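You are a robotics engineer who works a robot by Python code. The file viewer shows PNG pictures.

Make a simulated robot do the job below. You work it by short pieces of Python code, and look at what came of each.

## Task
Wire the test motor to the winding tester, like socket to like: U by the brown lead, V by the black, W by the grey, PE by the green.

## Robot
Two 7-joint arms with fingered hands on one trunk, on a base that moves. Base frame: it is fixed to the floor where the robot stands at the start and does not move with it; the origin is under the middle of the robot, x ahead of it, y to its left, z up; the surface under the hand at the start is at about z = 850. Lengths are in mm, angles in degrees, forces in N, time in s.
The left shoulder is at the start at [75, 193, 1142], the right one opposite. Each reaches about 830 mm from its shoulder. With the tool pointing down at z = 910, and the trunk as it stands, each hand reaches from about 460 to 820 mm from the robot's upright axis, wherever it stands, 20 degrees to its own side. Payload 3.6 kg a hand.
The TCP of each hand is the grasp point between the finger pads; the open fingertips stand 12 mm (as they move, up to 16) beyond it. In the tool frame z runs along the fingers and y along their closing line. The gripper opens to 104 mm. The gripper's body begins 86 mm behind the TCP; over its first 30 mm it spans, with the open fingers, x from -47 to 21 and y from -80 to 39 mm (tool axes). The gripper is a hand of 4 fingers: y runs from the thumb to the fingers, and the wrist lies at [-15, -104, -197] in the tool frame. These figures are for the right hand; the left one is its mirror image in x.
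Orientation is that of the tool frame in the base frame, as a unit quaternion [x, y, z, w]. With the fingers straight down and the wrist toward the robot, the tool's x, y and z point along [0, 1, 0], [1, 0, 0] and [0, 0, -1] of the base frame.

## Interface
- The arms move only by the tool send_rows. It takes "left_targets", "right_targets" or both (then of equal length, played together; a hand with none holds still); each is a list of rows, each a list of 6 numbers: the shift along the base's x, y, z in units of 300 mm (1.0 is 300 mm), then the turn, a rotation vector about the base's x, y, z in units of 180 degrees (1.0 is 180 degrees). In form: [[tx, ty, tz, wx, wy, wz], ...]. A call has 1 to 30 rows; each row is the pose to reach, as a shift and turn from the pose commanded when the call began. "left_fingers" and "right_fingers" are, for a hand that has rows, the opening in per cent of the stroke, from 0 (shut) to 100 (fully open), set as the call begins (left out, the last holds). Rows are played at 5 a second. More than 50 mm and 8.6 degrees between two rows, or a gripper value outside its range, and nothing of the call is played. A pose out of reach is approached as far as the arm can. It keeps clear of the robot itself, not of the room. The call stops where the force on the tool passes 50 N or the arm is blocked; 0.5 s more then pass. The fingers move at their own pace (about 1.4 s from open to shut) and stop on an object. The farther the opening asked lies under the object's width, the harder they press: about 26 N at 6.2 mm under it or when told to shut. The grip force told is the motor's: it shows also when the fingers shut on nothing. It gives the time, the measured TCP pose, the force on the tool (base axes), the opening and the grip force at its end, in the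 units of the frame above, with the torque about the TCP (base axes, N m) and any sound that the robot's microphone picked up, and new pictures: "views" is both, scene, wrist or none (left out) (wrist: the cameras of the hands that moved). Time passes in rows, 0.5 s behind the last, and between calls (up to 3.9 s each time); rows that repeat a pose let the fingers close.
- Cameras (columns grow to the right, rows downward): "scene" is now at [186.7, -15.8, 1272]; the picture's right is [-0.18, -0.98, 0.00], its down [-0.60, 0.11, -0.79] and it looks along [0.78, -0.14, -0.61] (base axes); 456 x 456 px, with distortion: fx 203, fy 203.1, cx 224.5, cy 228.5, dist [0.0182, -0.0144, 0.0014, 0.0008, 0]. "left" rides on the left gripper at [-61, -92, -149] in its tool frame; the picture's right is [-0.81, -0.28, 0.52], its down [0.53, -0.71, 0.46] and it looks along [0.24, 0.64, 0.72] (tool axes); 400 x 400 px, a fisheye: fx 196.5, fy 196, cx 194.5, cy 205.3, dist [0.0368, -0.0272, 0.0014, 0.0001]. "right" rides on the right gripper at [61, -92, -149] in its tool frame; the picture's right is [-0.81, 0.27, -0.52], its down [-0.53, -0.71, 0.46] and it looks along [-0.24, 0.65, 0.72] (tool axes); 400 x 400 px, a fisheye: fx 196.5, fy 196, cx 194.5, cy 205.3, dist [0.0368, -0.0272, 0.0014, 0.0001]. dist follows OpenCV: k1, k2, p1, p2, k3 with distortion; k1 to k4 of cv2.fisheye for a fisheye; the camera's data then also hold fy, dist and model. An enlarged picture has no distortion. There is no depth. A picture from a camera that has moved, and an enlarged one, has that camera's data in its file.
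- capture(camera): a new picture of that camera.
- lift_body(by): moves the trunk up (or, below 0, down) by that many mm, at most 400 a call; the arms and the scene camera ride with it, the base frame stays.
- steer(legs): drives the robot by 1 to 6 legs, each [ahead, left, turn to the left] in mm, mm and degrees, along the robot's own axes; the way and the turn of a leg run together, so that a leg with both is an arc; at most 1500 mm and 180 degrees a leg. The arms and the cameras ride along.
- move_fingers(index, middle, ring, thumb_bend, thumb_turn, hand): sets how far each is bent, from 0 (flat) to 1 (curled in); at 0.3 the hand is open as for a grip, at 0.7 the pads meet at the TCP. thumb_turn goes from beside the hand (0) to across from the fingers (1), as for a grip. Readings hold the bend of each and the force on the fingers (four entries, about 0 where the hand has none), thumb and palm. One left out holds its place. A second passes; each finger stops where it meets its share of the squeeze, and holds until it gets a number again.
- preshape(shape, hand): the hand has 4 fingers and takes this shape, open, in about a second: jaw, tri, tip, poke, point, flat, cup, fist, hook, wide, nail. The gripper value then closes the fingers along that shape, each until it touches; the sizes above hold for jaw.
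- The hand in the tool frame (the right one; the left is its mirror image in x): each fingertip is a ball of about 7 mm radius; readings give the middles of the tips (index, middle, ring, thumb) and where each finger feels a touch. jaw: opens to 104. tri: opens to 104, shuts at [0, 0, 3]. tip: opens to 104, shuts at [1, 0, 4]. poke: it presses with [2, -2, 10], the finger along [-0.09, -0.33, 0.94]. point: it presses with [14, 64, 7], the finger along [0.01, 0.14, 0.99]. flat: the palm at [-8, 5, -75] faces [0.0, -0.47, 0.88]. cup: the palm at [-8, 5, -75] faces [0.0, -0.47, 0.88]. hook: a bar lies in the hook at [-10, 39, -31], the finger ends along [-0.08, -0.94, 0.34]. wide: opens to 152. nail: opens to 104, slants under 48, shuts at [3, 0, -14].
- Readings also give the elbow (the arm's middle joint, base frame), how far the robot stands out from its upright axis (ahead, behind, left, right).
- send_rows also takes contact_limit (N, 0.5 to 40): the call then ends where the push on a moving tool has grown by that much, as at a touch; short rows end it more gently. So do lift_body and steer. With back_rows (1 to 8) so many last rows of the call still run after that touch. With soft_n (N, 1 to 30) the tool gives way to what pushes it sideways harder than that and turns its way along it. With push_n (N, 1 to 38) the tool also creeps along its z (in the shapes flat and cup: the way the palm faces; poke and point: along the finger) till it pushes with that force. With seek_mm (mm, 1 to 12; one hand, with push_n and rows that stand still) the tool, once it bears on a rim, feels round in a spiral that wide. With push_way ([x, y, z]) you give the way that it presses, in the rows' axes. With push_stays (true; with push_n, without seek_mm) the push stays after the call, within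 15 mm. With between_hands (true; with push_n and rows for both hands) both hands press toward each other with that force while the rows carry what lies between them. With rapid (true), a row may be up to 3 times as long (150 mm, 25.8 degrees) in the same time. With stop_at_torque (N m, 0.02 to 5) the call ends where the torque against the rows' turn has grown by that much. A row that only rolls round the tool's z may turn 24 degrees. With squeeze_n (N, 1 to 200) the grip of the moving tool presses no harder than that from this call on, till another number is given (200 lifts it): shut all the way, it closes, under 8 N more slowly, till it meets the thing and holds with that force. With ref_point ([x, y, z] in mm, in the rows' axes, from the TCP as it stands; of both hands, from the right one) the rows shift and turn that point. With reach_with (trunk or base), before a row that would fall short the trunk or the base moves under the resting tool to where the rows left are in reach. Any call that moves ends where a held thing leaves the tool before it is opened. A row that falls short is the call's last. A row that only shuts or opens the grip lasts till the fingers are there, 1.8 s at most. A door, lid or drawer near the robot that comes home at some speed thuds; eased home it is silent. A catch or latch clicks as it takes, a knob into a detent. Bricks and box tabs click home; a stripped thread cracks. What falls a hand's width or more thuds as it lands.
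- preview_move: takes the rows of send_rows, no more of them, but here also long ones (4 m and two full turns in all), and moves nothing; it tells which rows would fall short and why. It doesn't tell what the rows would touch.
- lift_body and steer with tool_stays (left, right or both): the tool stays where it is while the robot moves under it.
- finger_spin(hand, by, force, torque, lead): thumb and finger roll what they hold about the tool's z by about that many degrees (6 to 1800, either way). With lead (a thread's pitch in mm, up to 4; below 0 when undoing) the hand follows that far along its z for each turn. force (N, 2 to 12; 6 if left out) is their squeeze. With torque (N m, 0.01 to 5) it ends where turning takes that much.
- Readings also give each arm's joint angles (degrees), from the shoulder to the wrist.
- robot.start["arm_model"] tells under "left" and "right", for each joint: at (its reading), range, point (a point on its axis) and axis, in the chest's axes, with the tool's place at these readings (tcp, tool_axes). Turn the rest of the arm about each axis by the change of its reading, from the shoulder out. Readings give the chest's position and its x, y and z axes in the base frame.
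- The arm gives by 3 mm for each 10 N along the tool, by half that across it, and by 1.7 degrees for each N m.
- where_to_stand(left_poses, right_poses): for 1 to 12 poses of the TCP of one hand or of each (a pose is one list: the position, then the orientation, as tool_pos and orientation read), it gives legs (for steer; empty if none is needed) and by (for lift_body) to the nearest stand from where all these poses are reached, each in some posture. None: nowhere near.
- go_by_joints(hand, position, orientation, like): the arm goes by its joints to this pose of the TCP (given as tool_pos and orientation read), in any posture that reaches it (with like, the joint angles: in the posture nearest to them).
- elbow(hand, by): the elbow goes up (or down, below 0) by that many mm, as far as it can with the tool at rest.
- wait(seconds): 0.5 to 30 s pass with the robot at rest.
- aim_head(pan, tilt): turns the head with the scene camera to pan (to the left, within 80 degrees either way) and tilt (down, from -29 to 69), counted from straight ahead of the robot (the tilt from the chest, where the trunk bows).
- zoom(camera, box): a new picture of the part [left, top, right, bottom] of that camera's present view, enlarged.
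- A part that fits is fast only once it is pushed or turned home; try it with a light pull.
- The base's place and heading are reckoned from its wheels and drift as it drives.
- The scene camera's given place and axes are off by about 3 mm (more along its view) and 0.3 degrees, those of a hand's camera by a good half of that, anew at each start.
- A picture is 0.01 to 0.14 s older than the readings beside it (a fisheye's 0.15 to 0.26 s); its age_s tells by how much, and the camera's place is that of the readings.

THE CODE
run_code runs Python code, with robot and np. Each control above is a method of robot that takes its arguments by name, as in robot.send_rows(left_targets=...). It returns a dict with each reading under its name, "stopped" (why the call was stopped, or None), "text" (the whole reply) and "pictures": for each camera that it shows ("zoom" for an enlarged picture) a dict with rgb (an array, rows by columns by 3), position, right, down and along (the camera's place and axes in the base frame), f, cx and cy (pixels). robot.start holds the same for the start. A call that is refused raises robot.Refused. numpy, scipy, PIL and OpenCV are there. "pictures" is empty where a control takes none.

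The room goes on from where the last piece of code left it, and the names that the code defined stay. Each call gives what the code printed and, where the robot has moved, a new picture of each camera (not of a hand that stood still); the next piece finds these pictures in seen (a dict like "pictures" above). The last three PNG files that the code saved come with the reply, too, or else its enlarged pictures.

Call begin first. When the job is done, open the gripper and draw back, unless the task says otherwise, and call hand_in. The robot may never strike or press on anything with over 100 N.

Request:
begin()

```text
The code runs in /workdir/runs/start0.
clock: 0.0
left_tool_pos: [490.7, 139.1, 1068.0]
left_orientation: [0.707, 0.707, -0.001, 0.0]
left_ft_force: [0.1, -1.1, -0.5]
left_ft_torque: [-0.01, -0.03, 0.01]
left_width: 103.8
left_gripper_force: 0.0
left_shape: jaw
left_bend: [0.3, 0.3, 0.3, 0.3, 0.97]
left_finger forces: [0.0, 0.0, 0.0, 0.1, 0.0, 0.1]
left_fingertips: [[-6.6, 58.1, 2.9], [11.4, 59.4, 4.1], [27.9, 59.8, -0.3], [0.6, -59.4, 1.8]]
left_joint angles: [102.4, 38.4, -42.0, 123.2, 57.6, -115.2, 59.4]
left_elbow: [330.0, 370.9, 1084.4]
right_tool_pos: [515.1, -295.0, 1093.3]
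right_orientation: [0.707, 0.707, 0.0, -0.001]
right_ft_force: [-0.3, 0.9, 0.1]
right_ft_torque: [0.01, 0.03, -0.02]
right_width: 103.7
right_gripper_force: 0.1
right_shape: jaw
right_bend: [0.3, 0.3, 0.3, 0.3, 0.97]
right_finger forces: [0.1, 0.0, 0.0, 0.1, 0.0, 0.0]
right_fingertips: [[6.4, 58.1, 2.9], [-10.7, 59.1, 3.7], [-27.7, 59.0, -0.2], [0.2, -59.4, 1.4]]
right_joint angles: [99.8, 60.5, -33.9, 111.7, -112.1, 100.9, -144.0]
right_elbow: [243.1, -455.5, 1106.3]
trunk travel left (down, up): [-375.0, 161.0]
robot x, y, heading: [-2.1, -4.3, 0.2]
stands out: [592.0, 266.0, 447.0, 534.0]
chest position: [57.8, 0.3, 1151.2]
chest axes: [[0.8653, 0.0, -0.5013], [0.0, 1.0, 0.0], [0.5013, 0.0, 0.8653]]
head pan, tilt: [-10.5, 37.9]
at 0 s; pictures: scene, right, left
```

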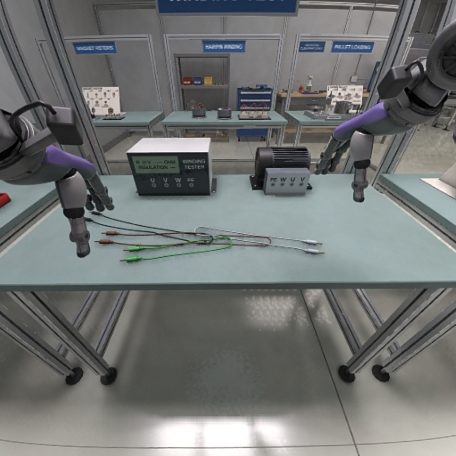

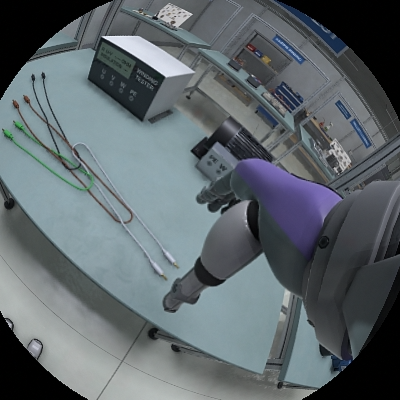

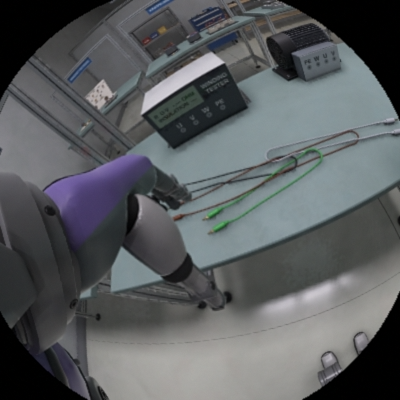

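```python
from PIL import Image
import cv2
print(robot.start.keys())
print({k:v for k,v in robot.start['pictures']['scene'].items() if k!='rgb'})
print(robot.start['arm_model'])
a=robot.zoom(camera='scene',box=[120,125,220,225]); 
b=robot.zoom(camera='scene',box=[240,130,320,210]); 
c=robot.zoom(camera='scene',box=[80,180,220,320]); 
print(a['text'])
print({k:v for k,v in a['pictures']['zoom'].items() if k!='rgb'}, a['pictures']['zoom']['rgb'].shape)
```

```text
dict_keys(['stopped', 'text', 'clock', 'left_tool_pos', 'left_orientation', 'left_ft_force', 'left_ft_torque', 'left_width', 'left_gripper_force', 'left_shape', 'left_bend', 'left_finger forces', 'left_fingertips', 'left_joint angles', 'left_elbow', 'right_tool_pos', 'right_orientation', 'right_ft_force', 'right_ft_torque', 'right_width', 'right_gripper_force', 'right_shape', 'right_bend', 'right_finger forces', 'right_fingertips', 'right_joint angles', 'right_elbow', 'trunk travel left (down, up)', 'robot x, y, heading', 'stands out', 'chest position', 'chest axes', 'head pan, tilt', 'pictures', 'arm_model'])
{'position': array([ 186.7,  -15.8, 1272. ]), 'right': array([-0.1828, -0.9832,  0.    ]), 'down': array([-0.6042,  0.1123, -0.7889]), 'along': array([ 0.7756, -0.1442, -0.6146]), 'f': 203.0, 'cx': 224.5, 'cy': 228.5, 'fy': 203.1, 'dist': array([ 0.0182, -0.0144,  0.0014,  0.0008,  0.    ]), 'model': 'radial', 'age_s': 0.037}
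{'left': {'at': [102.42, 38.45, -42.0, 123.17, 57.57, -115.17, 59.38], 'range': [[-66.0, 170.0], [-23.0, 147.0], [-147.0, 147.0], [2.0, 144.0], [-164.0, 164.0], [-115.0, 115.0], [-172.0, 172.0]], 'point': [[20.0, 124.6, 0.0], [20.0, 192.6, 0.0], [91.6, 250.8, 15.8], [265.8, 371.3, 76.3], [268.9, 306.4, 147.8], [227.3, 153.8, 263.4], [278.0, 153.8, 242.0]], 'axis': [[0.0, -1.0, 0.0], [-0.215, 0.0, 0.9766], [-0.7649, -0.6218, -0.1684], [0.5951, -0.582, -0.5542], [0.2121, 0.7789, -0.5902], [-0.3352, -0.5093, -0.7926], [-0.921, 0.0, 0.3895]], 'slides': [False, False, False, False, False, False, False], 'tcp': [416.6, 138.8, 145.1], 'tool_axes': [[0.0, 1.0, 0.0], [0.8654, 0.0, 0.5012], [0.5012, 0.0, -0.8654]]}, 'right': {'at': [99.85, 60.55, -33.94, 111.7, -112.13, 100.93, -144.02], 'range': [[-66.0, 170.0], [-23.0, 147.0], [-147.0, 147.0], [2.0, 144.0], [-164.0, 164.0], [-115.0, 115.0], [-172.0, 172.0]], 'point': [[20.0, -124.6, 0.0], [20.0, -192.6, 0.0], [65.3, -274.1, 7.9], [181.0, -456.3, 52.5], [210.1, -423.8, 138.7], [236.4, -310.8, 296.5], [287.0, -310.8, 275.1]], 'axis': [[0.0, -1.0, 0.0], [0.171, 0.0, -0.9853], [0.4844, -0.8708, 0.0841], [-0.8073, -0.4079, 0.4265], [0.1341, 0.577, 0.8057], [-0.2284, 0.8091, -0.5414], [0.9214, 0.0, -0.3887]], 'slides': [False, False, False, False, False, False, False], 'tcp': [425.7, -295.8, 178.3], 'tool_axes': [[0.0, 1.0, -0.0002], [0.8649, 0.0001, 0.5019], [0.5019, -0.0001, -0.8649]]}}
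4.57 times; it has an f, cx and cy of its own
{'position': array([ 186.7,  -15.8, 1272. ]), 'right': array([-0.1828, -0.9832,  0.    ]), 'down': array([-0.6042,  0.1123, -0.7889]), 'along': array([ 0.7756, -0.1442, -0.6146]), 'f': 927.3, 'cx': 476.4, 'cy': 471.7, 'age_s': 0.037} (456, 456, 3)
at 0 s; pictures: 002_zoom.png, 003_zoom.png, 004_zoom.png
```

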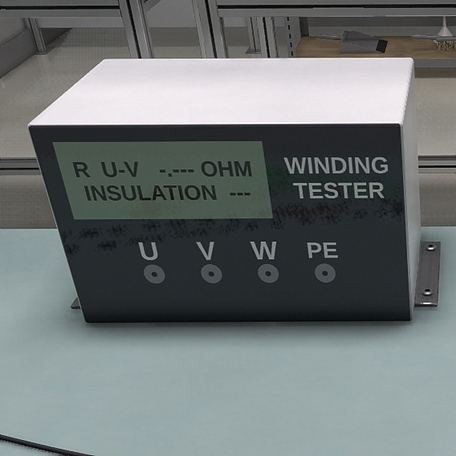

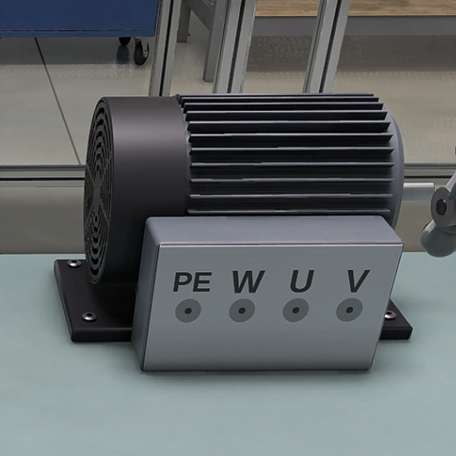

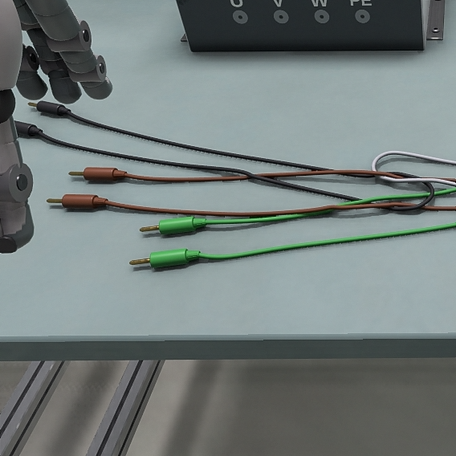

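```python
a=robot.zoom(camera='scene',box=[175,200,255,280]); 
b=robot.zoom(camera='scene',box=[255,205,335,285]); 
c=robot.zoom(camera='scene',box=[80,195,160,275]); 
```

```text
at 0 s; pictures: 005_zoom.png, 006_zoom.png, 007_zoom.png
```

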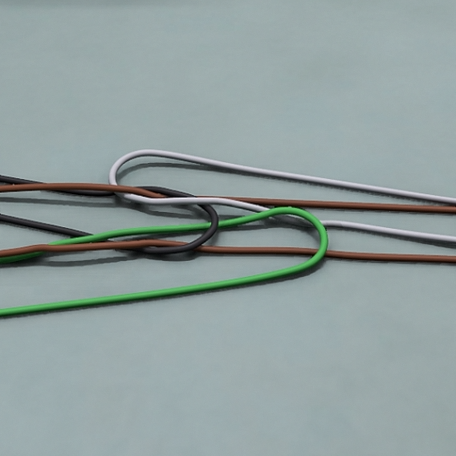

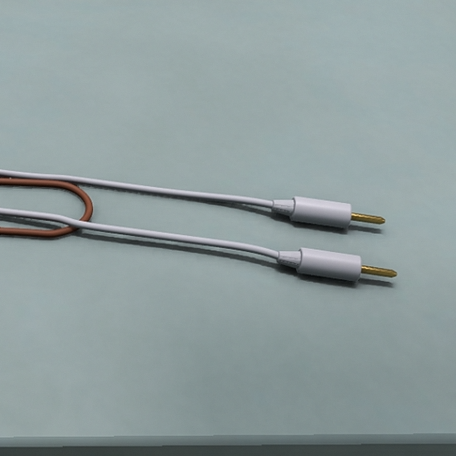

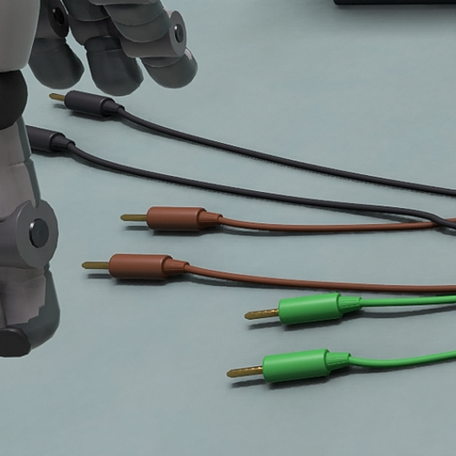

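```python
from scipy.spatial.transform import Rotation as Rot
np.set_printoptions(precision=1,suppress=True,linewidth=150)
def ray(p,u,v):
    f=p['f']; fy=p.get('fy',f)
    K=np.array([[f,0,p['cx']],[0,fy,p['cy']],[0,0,1.]])
    pt=np.array([[[u,v]]],float)
    m=p.get('model')
    if m is None: x,y=(u-p['cx'])/f,(v-p['cy'])/fy
    elif m=='radial': x,y=cv2.undistortPoints(pt,K,np.array(p['dist']))[0,0]
    else: x,y=cv2.fisheye.undistortPoints(pt,K,np.array(p['dist']))[0,0]
    d=x*np.array(p['right'])+y*np.array(p['down'])+np.array(p['along'])
    return np.array(p['position'],float),d/np.linalg.norm(d)
def onz(p,u,v,z):
    o,d=ray(p,u,v); return o+d*(z-o[2])/d[2]
def onplane(p,u,v,P0,n):
    o,d=ray(p,u,v); n=np.array(n,float); return o+d*np.dot(np.array(P0)-o,n)/np.dot(d,n)
def proj(p,P):
    P=np.array(P,float)-p['position']
    c=np.array([P@p['right'],P@p['down'],P@p['along']])
    f=p['f']; fy=p.get('fy',f)
    K=np.array([[f,0,p['cx']],[0,fy,p['cy']],[0,0,1.]])
    m=p.get('model')
    if m is None: return np.array([f*c[0]/c[2]+p['cx'],fy*c[1]/c[2]+p['cy']])
    if m=='radial': return cv2.projectPoints(c[None,None],np.zeros(3),np.zeros(3),K,np.array(p['dist']))[0][0,0]
    return cv2.fisheye.projectPoints(c[None,None],np.zeros(3),np.zeros(3),K,np.array(p['dist']))[0][0,0]
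def tri(obs):
    A=np.zeros((3,3));b=np.zeros(3);rs=[]
    for p,u,v in obs:
        o,d=ray(p,u,v);M=np.eye(3)-np.outer(d,d);A+=M;b+=M@o;rs.append((o,M))
    X=np.linalg.solve(A,b)
    return X,[round(float(np.linalg.norm(M@(X-o))),1) for o,M in rs]
def Z(cam,box): return robot.zoom(camera=cam,box=[int(x) for x in box])['pictures']['zoom']
zg=b['pictures']['zoom']; zl=c['pictures']['zoom']; zm=a['pictures']['zoom']
for n,p,pts in [('grey far',zg,[(385,220),(351,215),(294,209),(273,207)]),('grey near',zg,[(397,274),(361,268),(300,261),(278,258)]),
  ('black far',zl,[(50,96),(66,99),(108,107),(122,112)]),('brown far',zl,[(120,217),(148,218),(202,219),(222,219)]),('brown near',zl,[(81,265),(110,266),(167,267),(188,267)]),
  ('green far',zl,[(245,316),(280,311),(339,306),(360,303)]),('green near',zl,[(227,374),(264,369),(328,362),(350,359)])]:
    P=[onz(p,u,v,857) for u,v in pts]; print(n,*P,[round(np.linalg.norm(P[i+1]-P[i]),1) for i in range(3)])
zt=Z('scene',[135,150,211,226]); zmo=Z('scene',[250,140,326,216])
zt2=Z('right',[80,40,160,120])
```

```text
grey far [ 583.1 -391.2  857. ] [ 590.1 -375.5  857. ] [ 600.1 -348.   857. ] [ 603.6 -337.7  857. ] [np.float64(17.1), np.float64(29.3), np.float64(10.9)]
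grey near [ 545.1 -374.7  857. ] [ 552.3 -359.1  857. ] [ 562.6 -331.3  857. ] [ 566.7 -321.3  857. ] [np.float64(17.1), np.float64(29.7), np.float64(10.8)]
black far [901.4 363.2 857. ] [895.7 351.8 857. ] [880.8 322.3 857. ] [873.  311.8 857. ] [np.float64(12.7), np.float64(33.1), np.float64(13.0)]
brown far [759.7 282.6 857. ] [755.9 266.7 857. ] [749.3 236.5 857. ] [747.3 225.4 857. ] [np.float64(16.3), np.float64(30.9), np.float64(11.3)]
brown near [719.8 291.5 857. ] [716.1 275.9 857. ] [709.6 245.5 857. ] [707.6 234.4 857. ] [np.float64(16.0), np.float64(31.0), np.float64(11.3)]
green far [662.2 196.7 857. ] [662.8 179.7 857. ] [661.2 150.4 857. ] [661.5 140.  857. ] [np.float64(17.0), np.float64(29.3), np.float64(10.4)]
green near [621.5 197.  857. ] [621.7 180.  857. ] [620.8 150.1 857. ] [621.  139.8 857. ] [np.float64(17.0), np.float64(29.9), np.float64(10.3)]
at 0 s; pictures: 008_zoom.png, 009_zoom.png, 010_zoom.png
```

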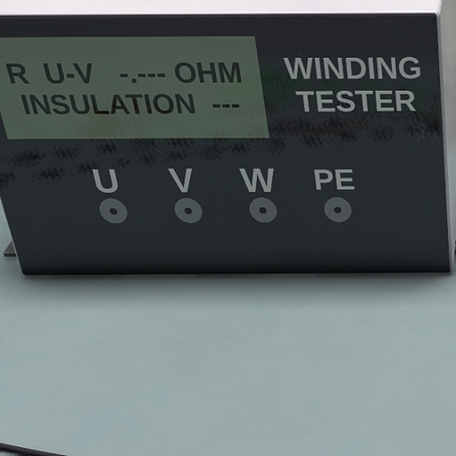

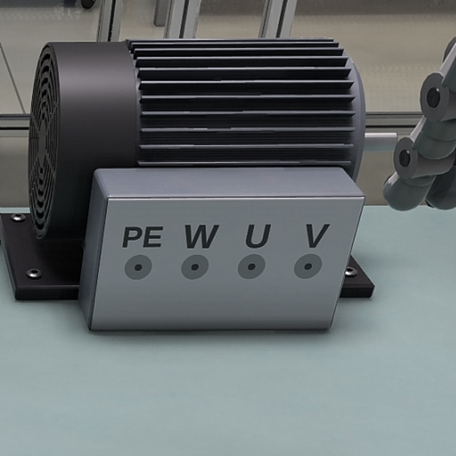

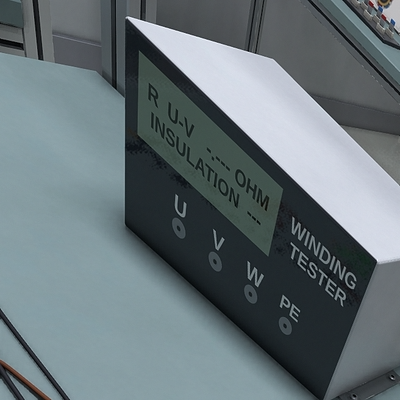

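```python
zm2=Z('right',[185,125,255,195]); zt3=Z('left',[165,85,245,165]); zm3=Z('left',[285,30,352,97])
for n,(u,v),(u2,v2) in [('U',(113.5,211),(179.5,229)),('V',(188.5,210.5),(215,261)),('W',(263,210),(251,294)),('PE',(338,209.5),(286,326))]:
    print(n,tri([(zt,u,v),(zt2,u2,v2)]))
print('corners',onz(zt,22,274,850),onz(zt,450,272,850), tri([(zt,22,274),(zt2,125,225)]),tri([(zt,450,272),(zt2,325,399)]))
print('motor',onz(zmo,90,331,850),onz(zmo,330,329,850))
```

```text
U (array([997.9, 128.8, 895.2]), [2.4, 2.4])
V (array([985.3,  77.7, 897.6]), [1.9, 1.9])
W (array([976.7,  27.5, 897.5]), [2.0, 2.0])
PE (array([966.8, -23.2, 898.1]), [2.0, 2.0])
corners [1009.8  203.1  850. ] [957.1 -96.2 850. ] (array([1013.4,  203.6,  845.3]), [2.6, 2.6]) (array([959.2, -96. , 849.8]), [0.9, 0.9])
motor [ 915.9 -327.   850. ] [ 887.4 -496.6  850. ]
at 0 s; pictures: 011_zoom.png, 012_zoom.png, 013_zoom.png
```

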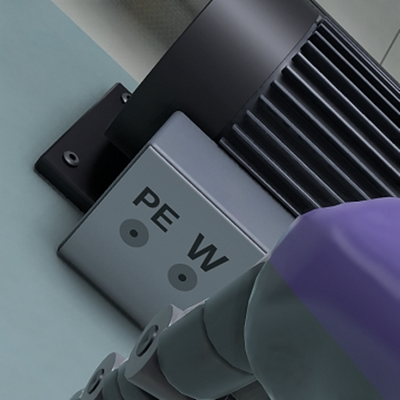

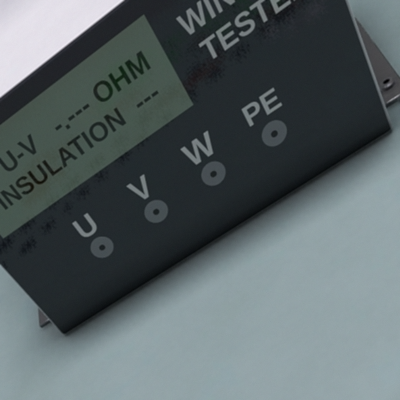

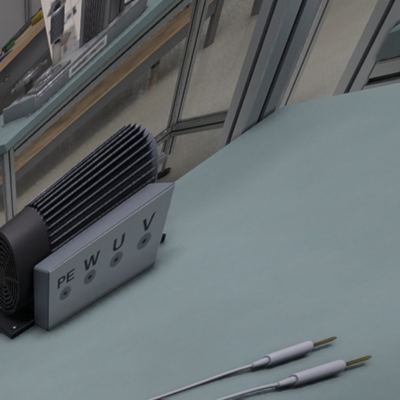

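```python
for n,(u,v),(u2,v2),(u3,v3) in [('U',(113.5,211),(179.5,229),(102,247)),('V',(188.5,210.5),(215,261),(156,211)),('W',(263,210),(251,294),(213.5,173.5)),('PE',(338,209.5),(286,326),(274,133.5))]:
    print(n,tri([(zt,u,v),(zt2,u2,v2),(zt3,u3,v3)]), tri([(zt2,u2,v2),(zt3,u3,v3)]))
for n,(u,v),(u3,v3) in [('PE',(138,267.5),(65.5,293)),('W',(194.5,267),(90,277)),('U',(251.5,266.5),(116,259)),('V',(308,266.5),(144,240))]:
    print(n,tri([(zmo,u,v),(zm3,u3,v3)]))
print(tri([(zmo,138,267.5),(zm2,134,233)]),tri([(zmo,194.5,267),(zm2,182.5,277.5)]))
print('grey tips',tri([(zg,385,220),(zm3,337,337.5)]),tri([(zg,397,274),(zm3,372,356)]))
s=robot.start['pictures']['scene']
for u,v in [(5,284),(228,283),(450,281),(100,175),(350,174)]: print(onz(s,u,v,850))
```

```text
U (array([995.4, 127.5, 896.3]), [2.9, 2.1, 0.8]) (array([995. , 126.7, 895.2]), [0.8, 0.8])
V (array([984. ,  77.2, 898. ]), [2.2, 1.7, 0.5]) (array([984.1,  76.8, 896.8]), [0.6, 0.6])
W (array([976.2,  27.3, 897.4]), [2.3, 1.8, 0.6]) (array([976.7,  27.1, 895.9]), [0.5, 0.5])
PE (array([968.3, -22.7, 897. ]), [2.3, 1.8, 0.7]) (array([969.3, -22.7, 895.1]), [0.6, 0.6])
PE (array([ 918.9, -357.1,  893.2]), [1.7, 1.7])
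W (array([ 913.4, -396.6,  892.5]), [1.9, 1.9])
U (array([ 909.7, -437.7,  891.4]), [1.5, 1.5])
V (array([ 903.8, -477.5,  891.2]), [1.1, 1.1])
(array([ 888.6, -343.5,  910.2]), [0.4, 0.4]) (array([ 879.2, -379. ,  912.1]), [0.2, 0.2])
grey tips (array([ 592.9, -400.3,  845. ]), [1.5, 1.5]) (array([ 555.4, -384.9,  843.9]), [0.9, 0.9])
[598.8 468.4 850. ]
[498.8 -82.7 850. ]
[ 402.9 -638.2  850. ]
[1271.5  427.4  850. ]
[1049.3 -829.7  850. ]
at 0 s; pictures: none, as the robot has not moved
```

```python
import time
r=robot.aim_head(pan=0,tilt=69); print(r['text'])
Image.fromarray(r['pictures']['scene']['rgb']).resize((912,912)).save('a.png')
```

```text
clock: 1.4
left_tool_pos: [490.7, 139.1, 1068.0]
left_orientation: [0.707, 0.707, -0.001, 0.0]
left_ft_force: [0.4, -0.2, 0.3]
left_ft_torque: [-0.01, -0.01, 0.0]
left_width: 103.8
left_gripper_force: 0.1
left_shape: jaw
left_bend: [0.3, 0.3, 0.3, 0.3, 0.97]
left_finger forces: [0.0, 0.1, 0.0, 0.0, 0.1, 0.0]
left_fingertips: [[-6.6, 58.1, 2.9], [11.4, 59.4, 4.1], [27.9, 59.8, -0.3], [0.6, -59.4, 1.8]]
left_joint angles: [102.4, 38.4, -42.0, 123.2, 57.6, -115.2, 59.4]
left_elbow: [330.0, 370.9, 1084.4]
right_tool_pos: [515.1, -295.0, 1093.3]
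right_orientation: [0.707, 0.707, 0.0, -0.001]
right_ft_force: [0.1, -0.1, 0.4]
right_ft_torque: [-0.01, 0.01, 0.02]
right_width: 103.7
right_gripper_force: 0.0
right_shape: jaw
right_bend: [0.3, 0.3, 0.3, 0.3, 0.97]
right_finger forces: [0.0, 0.0, 0.0, 0.0, 0.0, 0.0]
right_fingertips: [[6.4, 58.1, 2.9], [-10.7, 59.1, 3.7], [-27.7, 59.0, -0.2], [0.2, -59.4, 1.4]]
right_joint angles: [99.8, 60.5, -33.9, 111.7, -112.1, 100.9, -144.0]
right_elbow: [243.1, -455.5, 1106.3]
trunk travel left (down, up): [-375.0, 161.0]
robot x, y, heading: [-2.1, -4.3, 0.2]
stands out: [592.0, 266.0, 447.0, 534.0]
chest position: [57.8, 0.3, 1151.2]
chest axes: [[0.8653, 0.0, -0.5013], [0.0, 1.0, 0.0], [0.5013, 0.0, 0.8653]]
head pan, tilt: [0.0, 68.8]
at 1 s; pictures: scene, a.png
```

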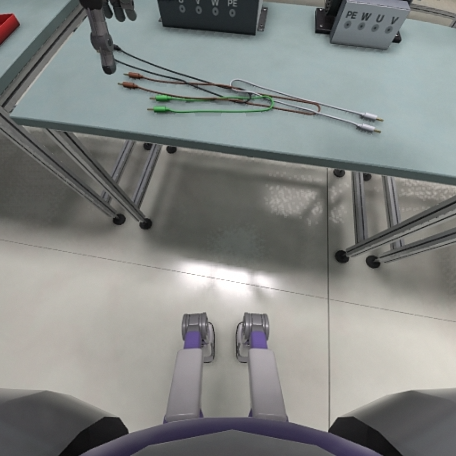

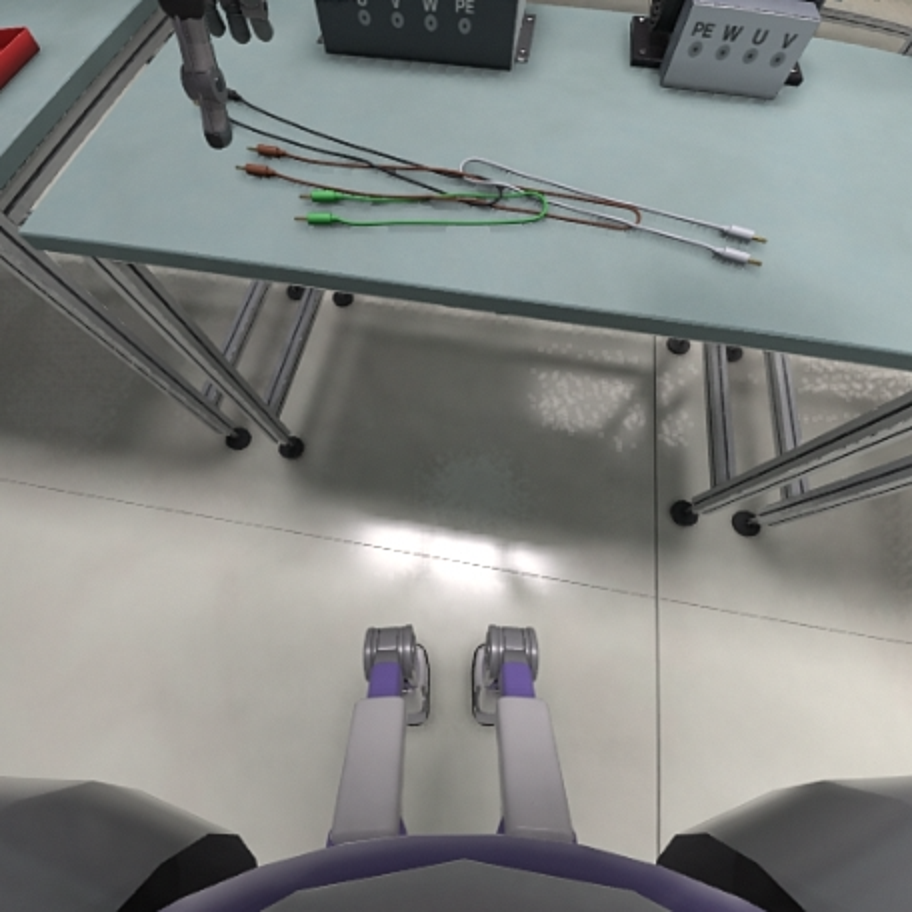

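```python
def hold(hand,n=1,**k):
    return robot.send_rows(**{hand+'_targets':[[0]*6]*n},**k)
robot.aim_head(pan=-38,tilt=20)
ims=[]
for sh in ['tri','tip','nail']:
    r=robot.preshape(shape=sh,hand='right'); print(sh,r['right_width'],r['right_fingertips'],r['right_bend'])
    for o in [40,25,12,0]:
        r=hold('right',1,right_fingers=o); print('  ',o,r['right_width'],r['right_fingertips'],r['right_bend'])
        if o==12:
            p=robot.capture(camera='scene')['pictures']['scene']; c=proj(p,np.array(r['right_tool_pos'])+[0,0,50])
            z=Z('scene',[c[0]-60,c[1]-60,c[0]+60,c[1]+60]); w=robot.capture(camera='right')['pictures']['right']
            ims.append(np.vstack([z['rgb'],cv2.resize(w['rgb'],(456,456))]))
Image.fromarray(np.hstack(ims)).save('a.png')
```

```text
tri 102.4 [[8.2, 57.4, 2.4], [-8.7, 60.0, 4.0], [-24.9, -6.9, -51.2], [0.2, -59.4, 1.4]] [0.31, 0.3, 0.92, 0.3, 0.97]
   40 40.5 [[9.1, 27.2, 4.8], [-9.2, 28.1, 4.1], [-24.8, -7.0, -55.3], [0.6, -28.1, 4.1]] [0.54, 0.54, 0.95, 0.56, 1.0]
   25 25.1 [[9.4, 19.8, 3.6], [-9.6, 20.1, 3.4], [-24.8, -7.1, -55.7], [-0.3, -18.2, 2.3]] [0.6, 0.61, 0.95, 0.61, 1.0]
   12 11.0 [[8.0, 13.6, 3.9], [-9.6, 12.5, 3.9], [-24.8, -7.1, -55.7], [0.1, -14.6, 2.9]] [0.66, 0.66, 0.95, 0.66, 1.0]
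   0 0.0 [[9.1, 5.2, 4.4], [-8.9, 6.4, 2.9], [-24.8, -7.1, -55.7], [0.0, -4.2, 3.0]] [0.7, 0.7, 0.95, 0.7, 1.0]
tip 96.0 [[1.1, 55.0, 4.1], [-9.5, -5.6, -44.6], [-24.7, -6.0, -55.6], [0.3, -53.0, 4.3]] [0.33, 0.91, 0.95, 0.32, 0.98]
   40 40.7 [[0.2, 28.7, 3.9], [-10.0, -4.0, -46.6], [-24.7, -6.0, -55.6], [0.9, -28.4, 3.1]] [0.53, 0.93, 0.95, 0.55, 1.0]
   25 25.8 [[0.1, 20.2, 4.3], [-10.0, -4.0, -46.6], [-24.7, -6.0, -55.6], [0.5, -20.4, 3.5]] [0.59, 0.93, 0.95, 0.59, 1.0]
   12 14.1 [[1.0, 13.5, 4.0], [-10.0, -4.0, -46.6], [-24.7, -6.0, -55.6], [0.7, -13.6, 3.2]] [0.65, 0.93, 0.95, 0.64, 1.0]
   0 0.0 [[1.9, 2.8, 4.3], [-10.0, -4.0, -46.6], [-24.7, -6.0, -55.6], [0.2, -6.7, 3.2]] [0.69, 0.93, 0.95, 0.7, 1.0]
nail 96.1 [[0.1, 51.4, 4.5], [-10.0, -4.0, -46.6], [-24.7, -6.0, -55.6], [-0.6, -55.1, 2.8]] [0.34, 0.93, 0.95, 0.32, 0.98]
   40 41.8 [[1.1, 28.3, -14.0], [-10.0, -4.0, -46.6], [-24.7, -6.0, -55.6], [1.3, -29.3, -14.4]] [0.63, 0.93, 0.95, 0.41, 1.0]
   25 26.2 [[2.0, 18.5, -14.3], [-8.9, -3.4, -47.4], [-25.2, -7.8, -55.7], [2.7, -21.1, -15.5]] [0.71, 0.93, 0.95, 0.5, 1.0]
   12 12.2 [[3.7, 11.6, -13.5], [-8.9, -3.4, -47.4], [-25.2, -7.8, -55.7], [3.0, -13.2, -14.7]] [0.74, 0.93, 0.95, 0.5, 1.0]
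   0 0.0 [[3.9, 3.6, -13.8], [-8.3, -4.3, -47.4], [-25.2, -7.8, -55.7], [1.6, -7.2, -15.1]] [0.76, 0.94, 0.95, 0.51, 1.0]
at 21 s; pictures: scene, right, a.png
```

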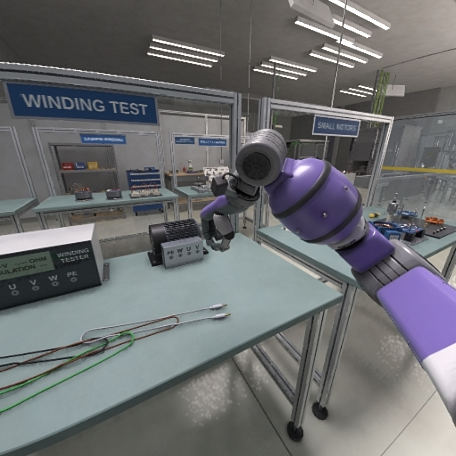

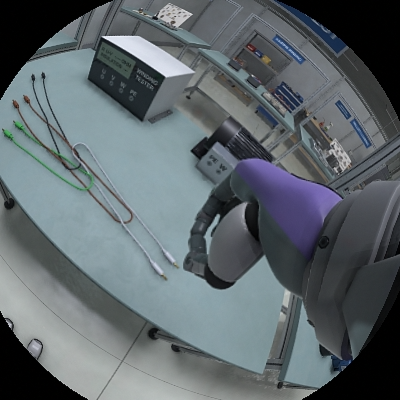

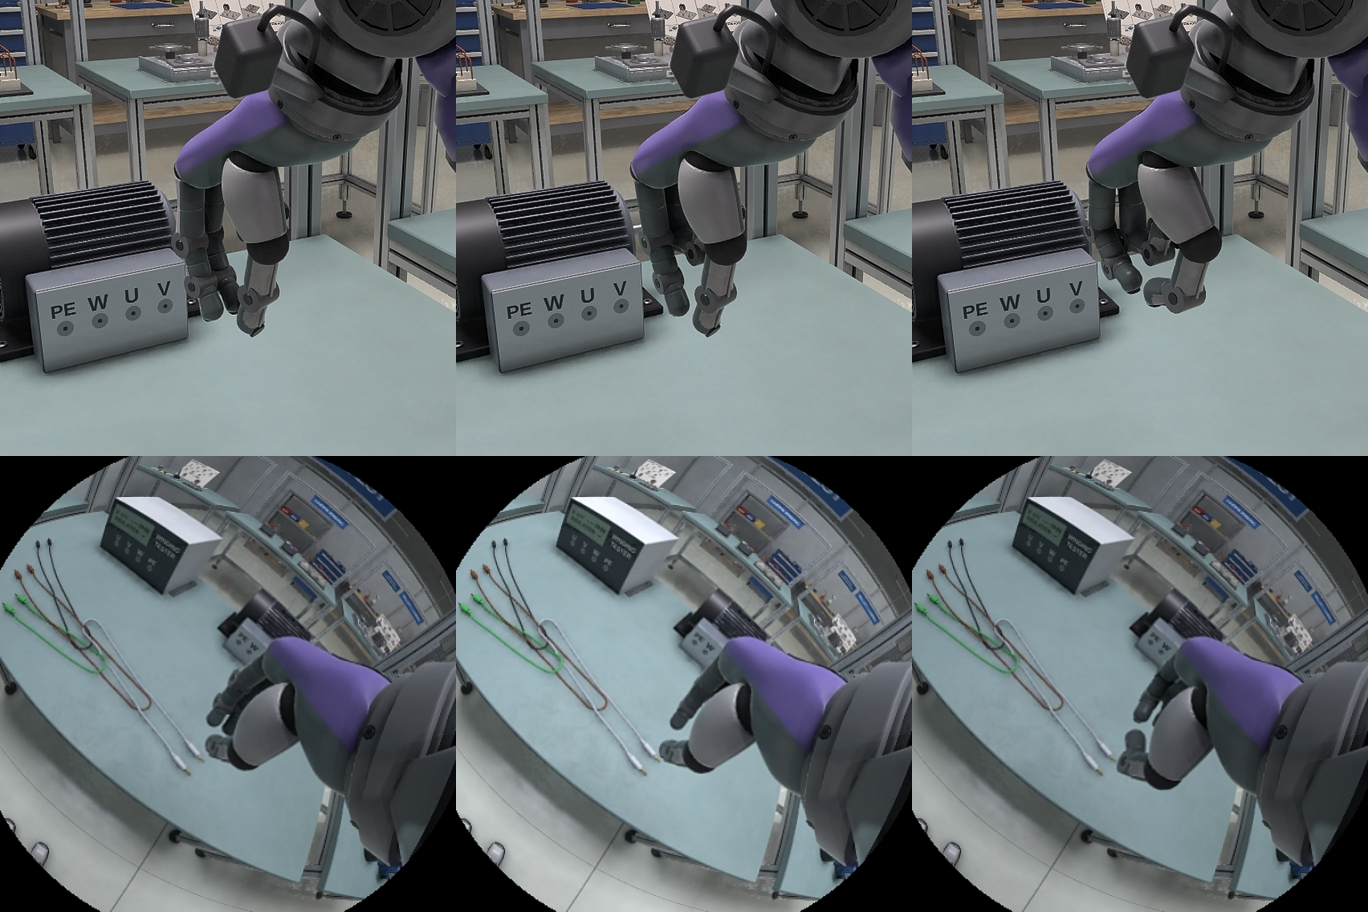

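```python
robot.preshape(shape='tri',hand='right'); robot.preshape(shape='tri',hand='left')
def Rpin(hand,head,tilt=0,roll=0):
    # tool orientation with index side (pin) pointing to heading 'head', leaning back by tilt
    h=np.radians(head); a=np.array([np.cos(h),np.sin(h),0]); up=np.array([0,0,1.]); t=np.radians(tilt)
    f=a*np.cos(t)+up*np.sin(t); z=a*np.sin(t)-up*np.cos(t)
    x=f if hand=='right' else -f
    R=np.column_stack([x,np.cross(z,x),z])
    return Rot.from_rotvec(a*np.radians(roll)).as_matrix()@R
def pose(P,R): return [float(v) for v in P]+[float(v) for v in Rot.from_matrix(R).as_quat()]
for name,ps in [('testerU',[pose([975,130,900],Rpin('right',-10,10))]),('tester all',[pose([975,130,900],Rpin('right',-10,10)),pose([948,-20,900],Rpin('right',-10,10))]),
   ('tester+green',[pose([975,130,900],Rpin('right',-10,10)),pose([948,-20,900],Rpin('right',-10,10)),pose([622,165,861],Rpin('right',90,10))]),
   ('motor',[pose([900,-355,900],Rpin('right',-10,10)),pose([885,-475,900],Rpin('right',-10,10))]),
   ('motor+green',[pose([900,-355,900],Rpin('right',-10,10)),pose([622,165,861],Rpin('right',90,10))])]:
    r=robot.where_to_stand(right_poses=ps); print(name,r['text'])
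s=robot.start['pictures']['scene']
zt0=None
r=robot.aim_head(pan=0,tilt=35)
p=r['pictures']['scene']
for n,P in [('t',[980,50,930])]:
    c=proj(p,P); zt0=Z('scene',[c[0]-55,c[1]-55,c[0]+55,c[1]+55])
```

```text
testerU legs: [[450.0, 225.0, 0.0]]
by: 0.0
tester all legs: [[450.0, 225.0, 0.0]]
by: 0.0
tester+green legs: [[300.0, 375.0, 0.0], [0.0, 0.0, 60.0]]
by: 0.0
motor legs: [[300.0, -75.0, 0.0]]
by: -100.0
motor+green legs: [[300.0, 0.0, 0.0]]
by: -100.0
at 25 s; pictures: scene, right, 050_zoom.png
```

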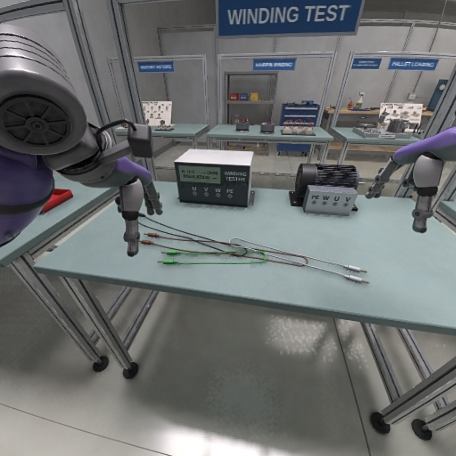

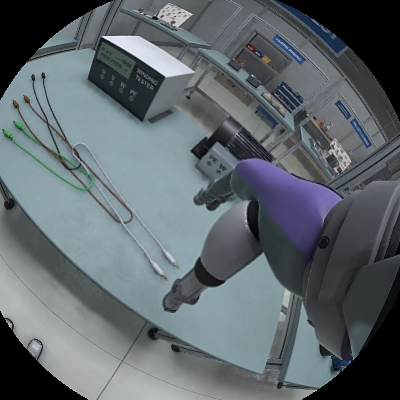

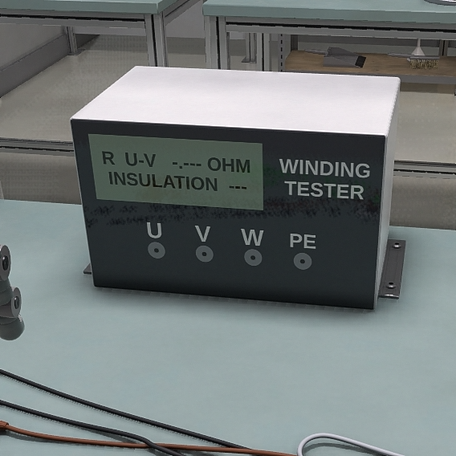

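```python
AM=robot.start['arm_model']
def fk(hand,q,full=False):
    m=AM[hand]; R=np.eye(3); t=np.zeros(3); pts=[];axs=[]
    for i in range(7):
        ax=np.array(m['axis'][i]); ax=ax/np.linalg.norm(ax); p=np.array(m['point'][i])
        pts.append(R@p+t); axs.append(R@ax)
        Ri=Rot.from_rotvec(ax*np.radians(q[i]-m['at'][i])).as_matrix()
        t=R@(p-Ri@p)+t; R=R@Ri
    P=R@np.array(m['tcp'])+t; RT=R@np.array(m['tool_axes']).T
    return (P,RT,np.array(pts),np.array(axs)) if full else (P,RT)
def ik(hand,P,R,q0,iters=80,margin=3):
    lo=np.array(AM[hand]['range'])[:,0]+margin; hi=np.array(AM[hand]['range'])[:,1]-margin
    q=np.clip(np.array(q0,float),lo,hi)
    for it in range(iters):
        p,Rc,pts,axs=fk(hand,q,True)
        e=np.r_[(P-p)/200,Rot.from_matrix(R@Rc.T).as_rotvec()]
        if np.linalg.norm(e)<2e-3: return q,True
        J=np.vstack([np.cross(axs,p-pts).T/200,axs.T])
        for k in range(2):
            dq=J.T@np.linalg.solve(J@J.T+0.003*np.eye(6),e)
            bad=((q<=lo)&(dq<0))|((q>=hi)&(dq>0))
            if not bad.any(): break
            J[:,bad]=0
        dq=np.degrees(dq); dq*=min(1,20/np.abs(dq).max())
        q=np.clip(q+dq,lo,hi)
    return q,False
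r=robot.lift_body(by=-60); 
for k in ['chest position','chest axes','trunk travel left (down, up)','stands out','left_tool_pos','right_tool_pos','robot x, y, heading']: print(k,r[k])
P,R=fk('right',r['right_joint angles']); C=np.array(r['chest axes']).T; print(C@P+r['chest position'])
r=robot.lift_body(by=120); 
for k in ['chest position','chest axes','trunk travel left (down, up)','stands out','left_tool_pos','right_tool_pos','robot x, y, heading']: print(k,r[k])
A=onz(zt0,94,286,850);B=onz(zt0,375,309,850);print(A,B,np.degrees(np.arctan2(*(A-B)[:2])))
print(onplane(zt0,71,119,A,[.985,-.174,0]),onplane(zt0,387,135,A,[.985,-.174,0]))
```

```text
chest position [67.7, -0.1, 1094.1]
chest axes [[0.8334, 0.0, -0.5527], [0.0, 1.0, 0.0], [0.5527, 0.0, 0.8334]]
trunk travel left (down, up) [-315.0, 221.0]
stands out [592.0, 282.0, 451.0, 541.0]
left_tool_pos [492.6, 139.4, 1009.2]
right_tool_pos [516.5, -295.8, 1033.4]
robot x, y, heading [-2.1, -4.3, 0.2]
[ 515.6 -295.8 1032.6]
chest position [44.2, -0.3, 1211.0]
chest axes [[0.9063, 0.0, -0.4226], [0.0, 1.0, 0.0], [0.4226, 0.0, 0.9063]]
trunk travel left (down, up) [-435.0, 101.0]
stands out [592.0, 260.0, 439.0, 534.0]
left_tool_pos [492.1, 139.0, 1126.4]
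right_tool_pos [516.6, -295.7, 1151.5]
robot x, y, heading [-2.1, -4.3, 0.2]
[1009.2  200.8  850. ] [957.7 -99.8 850. ] 9.729633576456733
[1009.1  200.2 1030.1] [ 956.3  -98.8 1031.4]
at 28 s; pictures: scene, right, left
```

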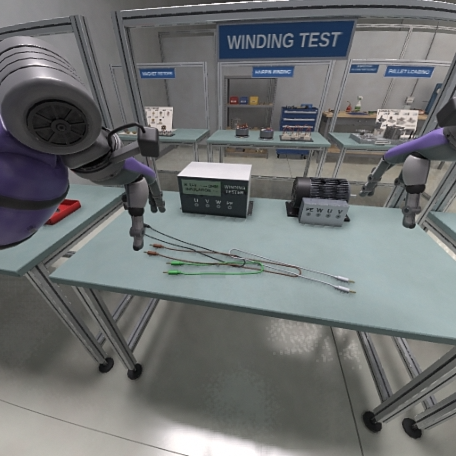

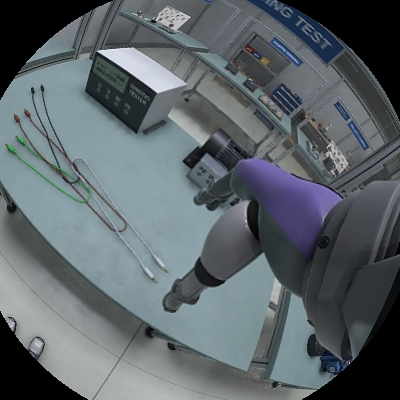

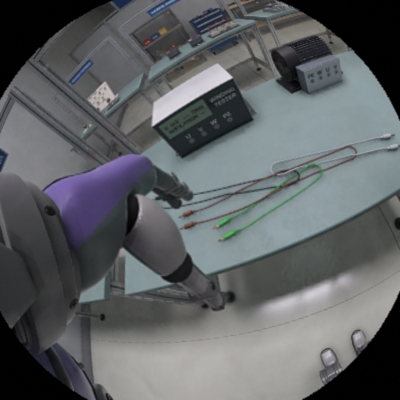

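```python
def chest(zc):
    x=np.interp(zc,[1040,1094,1151,1211],[77,69.8,59.9,46.3]); a=np.radians(np.interp(zc,[1040,1094,1151,1211],[36,33.55,30.1,25]))
    return np.array([x,4,zc]),Rot.from_rotvec([0,a,0]).as_matrix()
rng=np.random.default_rng(0)
def best(hand,P,R,zc,n=5):
    c,C=chest(zc); Pc=C.T@(np.array(P)-c); Rc=C.T@R
    rg=np.array(AM[hand]['range']); out=[]
    s=1 if hand=='right' else -1
    seeds=[AM[hand]['at'],AM['right']['at'],AM['left']['at'],[80,30,-20,60,-90*s,80*s,-90*s],[80,30,-20,60,90*s,-80*s,90*s]]
    for q0 in seeds[:n]:
        q,ok=ik(hand,Pc,Rc,q0,iters=40,margin=6)
        if ok: out.append(q)
    return out
t0=time.time()
for zc in [1094,1151]:
  for nm,R,z in [('ins',Rpin('right',0,12),899),('pick',Rpin('right',90,12),861)]:
    print(zc,nm,'cols left:',list(range(100,-501,-100)))
    for a in [400,480,560,620,680,740]:
        row=''
        for l in range(100,-501,-100):
            o=best('right',[a,l,z],R,zc,n=1)
            row+=(' %3d/%4d/%4d'%(o[0][3],o[0][5],o[0][6]) if o else '       -      ')
        print(a,row)
print(time.time()-t0)
```

```text
1094 ins cols left: [100, 0, -100, -200, -300, -400, -500]
400   88/ 108/  13 110/ 107/  17 126/ 107/  15 137/ 107/   5       -       136/ 109/ -41 124/  89/ -55
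480        -        95/ 108/   1 110/ 107/   0 120/ 107/  -8 123/ 105/ -23 119/ 109/ -46 109/ 104/ -69
560        -        75/ 108/ -14  91/ 108/ -15 100/ 107/ -23 103/ 106/ -35  99/ 108/ -56  89/ 106/ -81
620        -        54/ 108/ -30  73/ 106/ -28  83/ 107/ -35  86/ 108/ -48  82/ 107/ -67  71/ 101/ -87
680        -             -        48/ 106/ -45  61/ 106/ -49  64/ 108/ -64  60/ 103/ -80  45/  90/ -91
740        -             -             -             -        26/  93/ -78       -             -      
1094 pick cols left: [100, 0, -100, -200, -300, -400, -500]
400  128/ 108/ -77       -             -             -             -       122/  25/-166       -      
480  114/ 102/ -95 127/  99/-101 133/  90/-110 131/  74/-121 123/  52/-135 109/  37/-161       -      
560   98/  91/-106 109/  90/-112 115/  84/-120 113/  76/-131 106/  66/-146  92/  60/-165       -      
620   82/  83/-114  94/  83/-120  99/  80/-128  98/  75/-139  91/  69/-154       -             -      
680   62/  74/-123  76/  76/-128  82/  75/-137  80/  72/-148  72/  69/-163       -             -      
740   27/  59/-138  51/  66/-140  59/  68/-147  57/  67/-159       -             -             -      
1151 ins cols left: [100, 0, -100, -200, -300, -400, -500]
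400        -       108/ 106/  18 124/ 106/  17 134/ 107/   7 137/ 108/ -12 133/ 109/ -42 122/  85/ -51
480        -        92/ 108/   2 107/ 107/   0 117/ 106/  -7 120/ 108/ -24 116/ 108/ -49 106/  97/ -65
560        -        71/ 107/ -15  88/ 107/ -16  97/ 107/ -23 100/ 108/ -38  96/ 108/ -61  86/  99/ -77
620        -        48/ 105/ -31  69/ 106/ -29  79/ 107/ -36  82/ 106/ -50  78/ 106/ -73  67/  94/ -84
680        -             -        41/ 102/ -47  55/ 106/ -54  59/ 104/ -68  54/  95/ -77  37/  82/ -89
740        -             -             -             -             -             -             -      
1151 pick cols left: [100, 0, -100, -200, -300, -400, -500]
400  124/ 103/ -84 137/ 100/ -93       -             -       133/  31/-114 118/  17/-158       -      
480  110/  94/ -97 122/  91/-104 128/  82/-112 127/  67/-121 119/  47/-134 105/  34/-160       -      
560   93/  84/-107 105/  82/-113 110/  76/-121 109/  68/-132 102/  58/-147  88/  44/-166       -      
620   77/  75/-114  89/  75/-120  94/  72/-129  93/  66/-140  86/  61/-156       -             -      
680   55/  66/-124  70/  68/-129  76/  67/-138  75/  64/-150  66/  61/-166       -             -      
740        -        42/  57/-142  51/  59/-150  49/  58/-163       -             -             -      
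1.749906063079834
at 28 s; pictures: none, as the robot has not moved
```

```python
HB=-9.8
N=np.array([np.cos(np.radians(HB)),np.sin(np.radians(HB)),0]); L=np.array([-N[1],N[0],0]); UP=np.array([0,0,1.])
def W(n,l,z): return N*n+L*l+UP*z
def NL(P): return np.array([np.dot(P,N),np.dot(P,L),P[2]])
S={}
def upd(r):
    S.update({k:v for k,v in r.items() if k not in('pictures',)}); return r
def drive(n,l,head=HB,**k):
    x,y,h=S['robot x, y, heading']; T=W(n,l,0); d=T[:2]-[x,y]; a=np.radians(h)
    legs=[[float(d[0]*np.cos(a)+d[1]*np.sin(a)),float(-d[0]*np.sin(a)+d[1]*np.cos(a)),0.0]]
    if abs(head-h)>1: legs.append([0,0,float(head-h)])
    if np.hypot(*d)<3: legs=legs[1:]
    r=upd(robot.steer(legs=legs,**k)); x,y,h=S['robot x, y, heading']
    print('drive ->',NL([x,y,0])[:2],h,r['stopped']); return r
upd(r)
r=drive(150,0)
r=upd(robot.aim_head(pan=0,tilt=45)); p=r['pictures']['scene']
ims=[]
for l in [150,60,-30,-120]:
    c=proj(p,W(660,l,852)); z=Z('scene',[c[0]-28,c[1]-28,c[0]+28,c[1]+28]); ims.append(z['rgb'])
Image.fromarray(np.vstack([np.hstack(ims[:2]),np.hstack(ims[2:])])).save('a.png')
```

```text
drive -> [150.    6.7] -10.2 None
at 31 s; pictures: scene, right, left, a.png
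```

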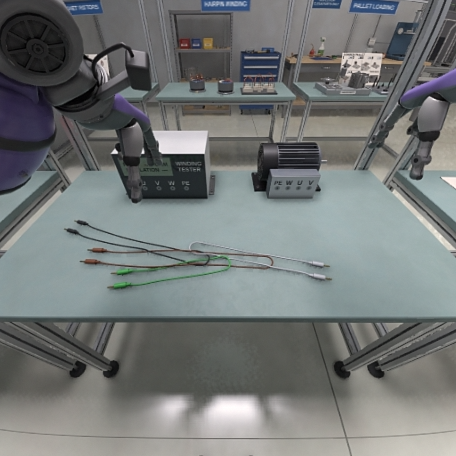

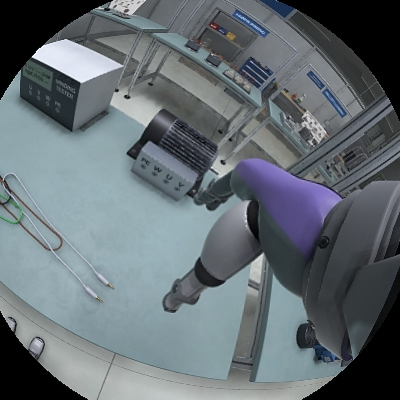

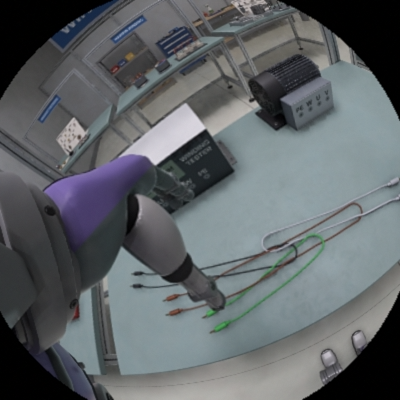

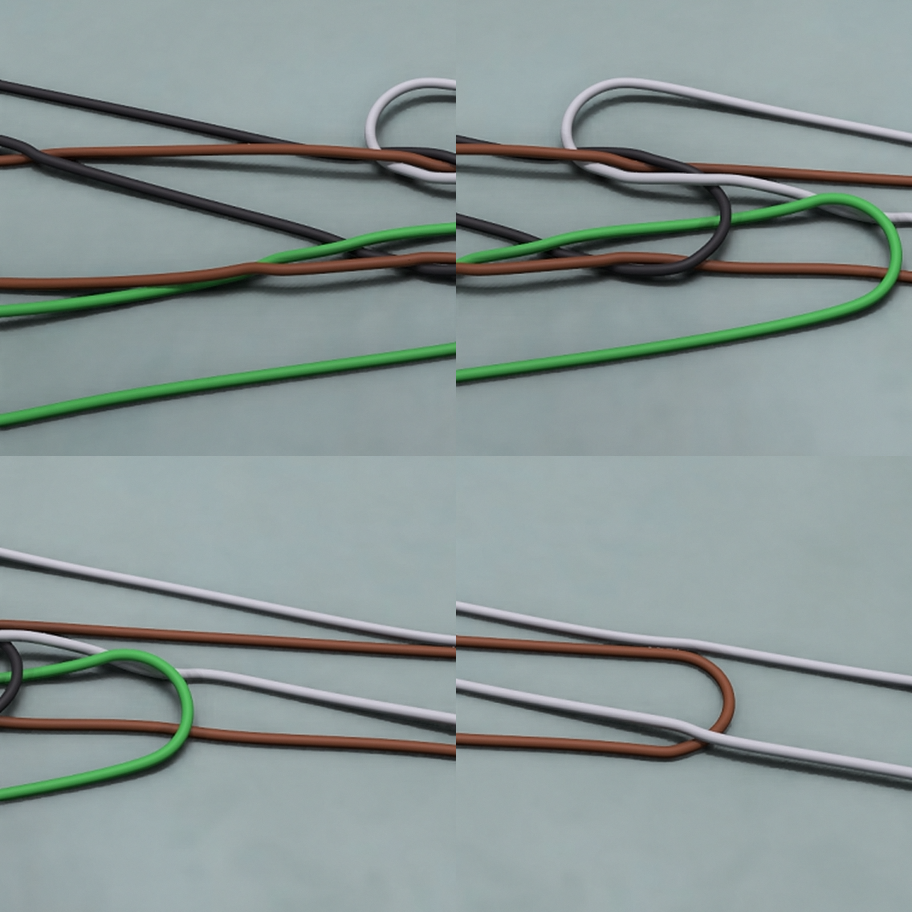

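```python
def cur(hand): return np.array(S[hand+'_tool_pos'],float),Rot.from_quat(S[hand+'_orientation']).as_matrix()
def rows_to(hand,wps,step=30,dstep=7,rep=1):
    P0,R0=cur(hand); rows=[]; Pa,Ra=P0,R0
    for P,R in wps:
        P=np.array(P,float); R=Ra if R is None else R
        rv=Rot.from_matrix(R@Ra.T).as_rotvec()
        n=max(1,int(np.ceil(max(np.linalg.norm(P-Pa)/step,np.degrees(np.linalg.norm(rv))/dstep))))
        for i in range(1,n+1):
            Pi=Pa+(P-Pa)*i/n; Ri=Rot.from_rotvec(rv*i/n).as_matrix()@Ra
            rows.append([float(v) for v in np.r_[(Pi-P0)/300,Rot.from_matrix(Ri@R0.T).as_rotvec()/np.pi]])
        Pa,Ra=P,R
    return rows+[rows[-1]]*rep
def st(hand):
    P,R=cur(hand); f=R[:,0]*(1 if hand=='right' else -1)
    print(hand,'nlz',NL(P),'head %.1f tilt %.1f'%(np.degrees(np.arctan2(f[1],f[0])),np.degrees(np.arcsin(f[2]))),'F',NL(np.array(S[hand+'_ft_force'])),'w',S[hand+'_width'],'g',S[hand+'_gripper_force'],'q',np.round(S[hand+'_joint angles']).astype(int),'stop:',S['stopped'])
def move(hand,P,R=None,step=30,dstep=7,rep=1,via=[],fingers=None,quiet=False,**k):
    wps=list(via)+[(P,R)]
    rows=rows_to(hand,wps,step,dstep,rep)
    assert len(rows)<=30,len(rows)
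    if fingers is not None: k[hand+'_fingers']=fingers
    r=upd(robot.send_rows(**{hand+'_targets':rows},**k))
    if not quiet or r['stopped']: st(hand)
    e=np.linalg.norm(cur(hand)[0]-np.array(P))
    if e>4 and not r['stopped'] and 'push_n' not in k: print('SHORT by',round(e,1),r['text'][:300])
    return r
def prev(hand,P,R=None,via=[]):
    print(robot.preview_move(**{hand+'_targets':rows_to(hand,list(via)+[(P,R)],45,8,0)})['text'])
def body(a,l,z):
    x,y,h=S['robot x, y, heading']; h=np.radians(h)
    return np.array([x+a*np.cos(h)-l*np.sin(h),y+a*np.sin(h)+l*np.cos(h),z])
for u,v in [(110,369),(77,371),(343,369),(374,371)]: print('foot',NL(onz(p,u,v,0)))
for u,v in [(85,171),(0,258),(368,171),(455,250)]: print('corner',NL(onz(p,u,v,850)))
move('left',body(480,380,1120))
move('right',body(520,-200,1120),Rpin('right',80,10))
r=upd(robot.lift_body(by=-60))
r=drive(170,400)
```

```text
foot [565.1 626.8   0. ]
foot [556.1 803.    0. ]
foot [ 559.  -640.5    0. ]
foot [ 548.4 -805.     0. ]
corner [1169.4  642.   850. ]
corner [675.  654.2 850. ]
corner [1160.9 -658.3  850. ]
corner [ 697.3 -688.   850. ]
left nlz [ 631.7  381.4 1119.9] head -100.1 tilt 0.1 F [-0.3  0.5  0.8] w 102.2 g 0.0 q [ 88  80 -37 111  78 -83  27] stop: None
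right nlz [ 668.5 -198.2 1122.4] head 79.9 tilt 9.8 F [-0.4 -0.5  0.4] w 102.8 g 0.0 q [  96   54  -42  115 -113   94 -128] stop: None
drive -> [168.4 391. ] -10.4 None
at 40 s; pictures: scene, right, left
```

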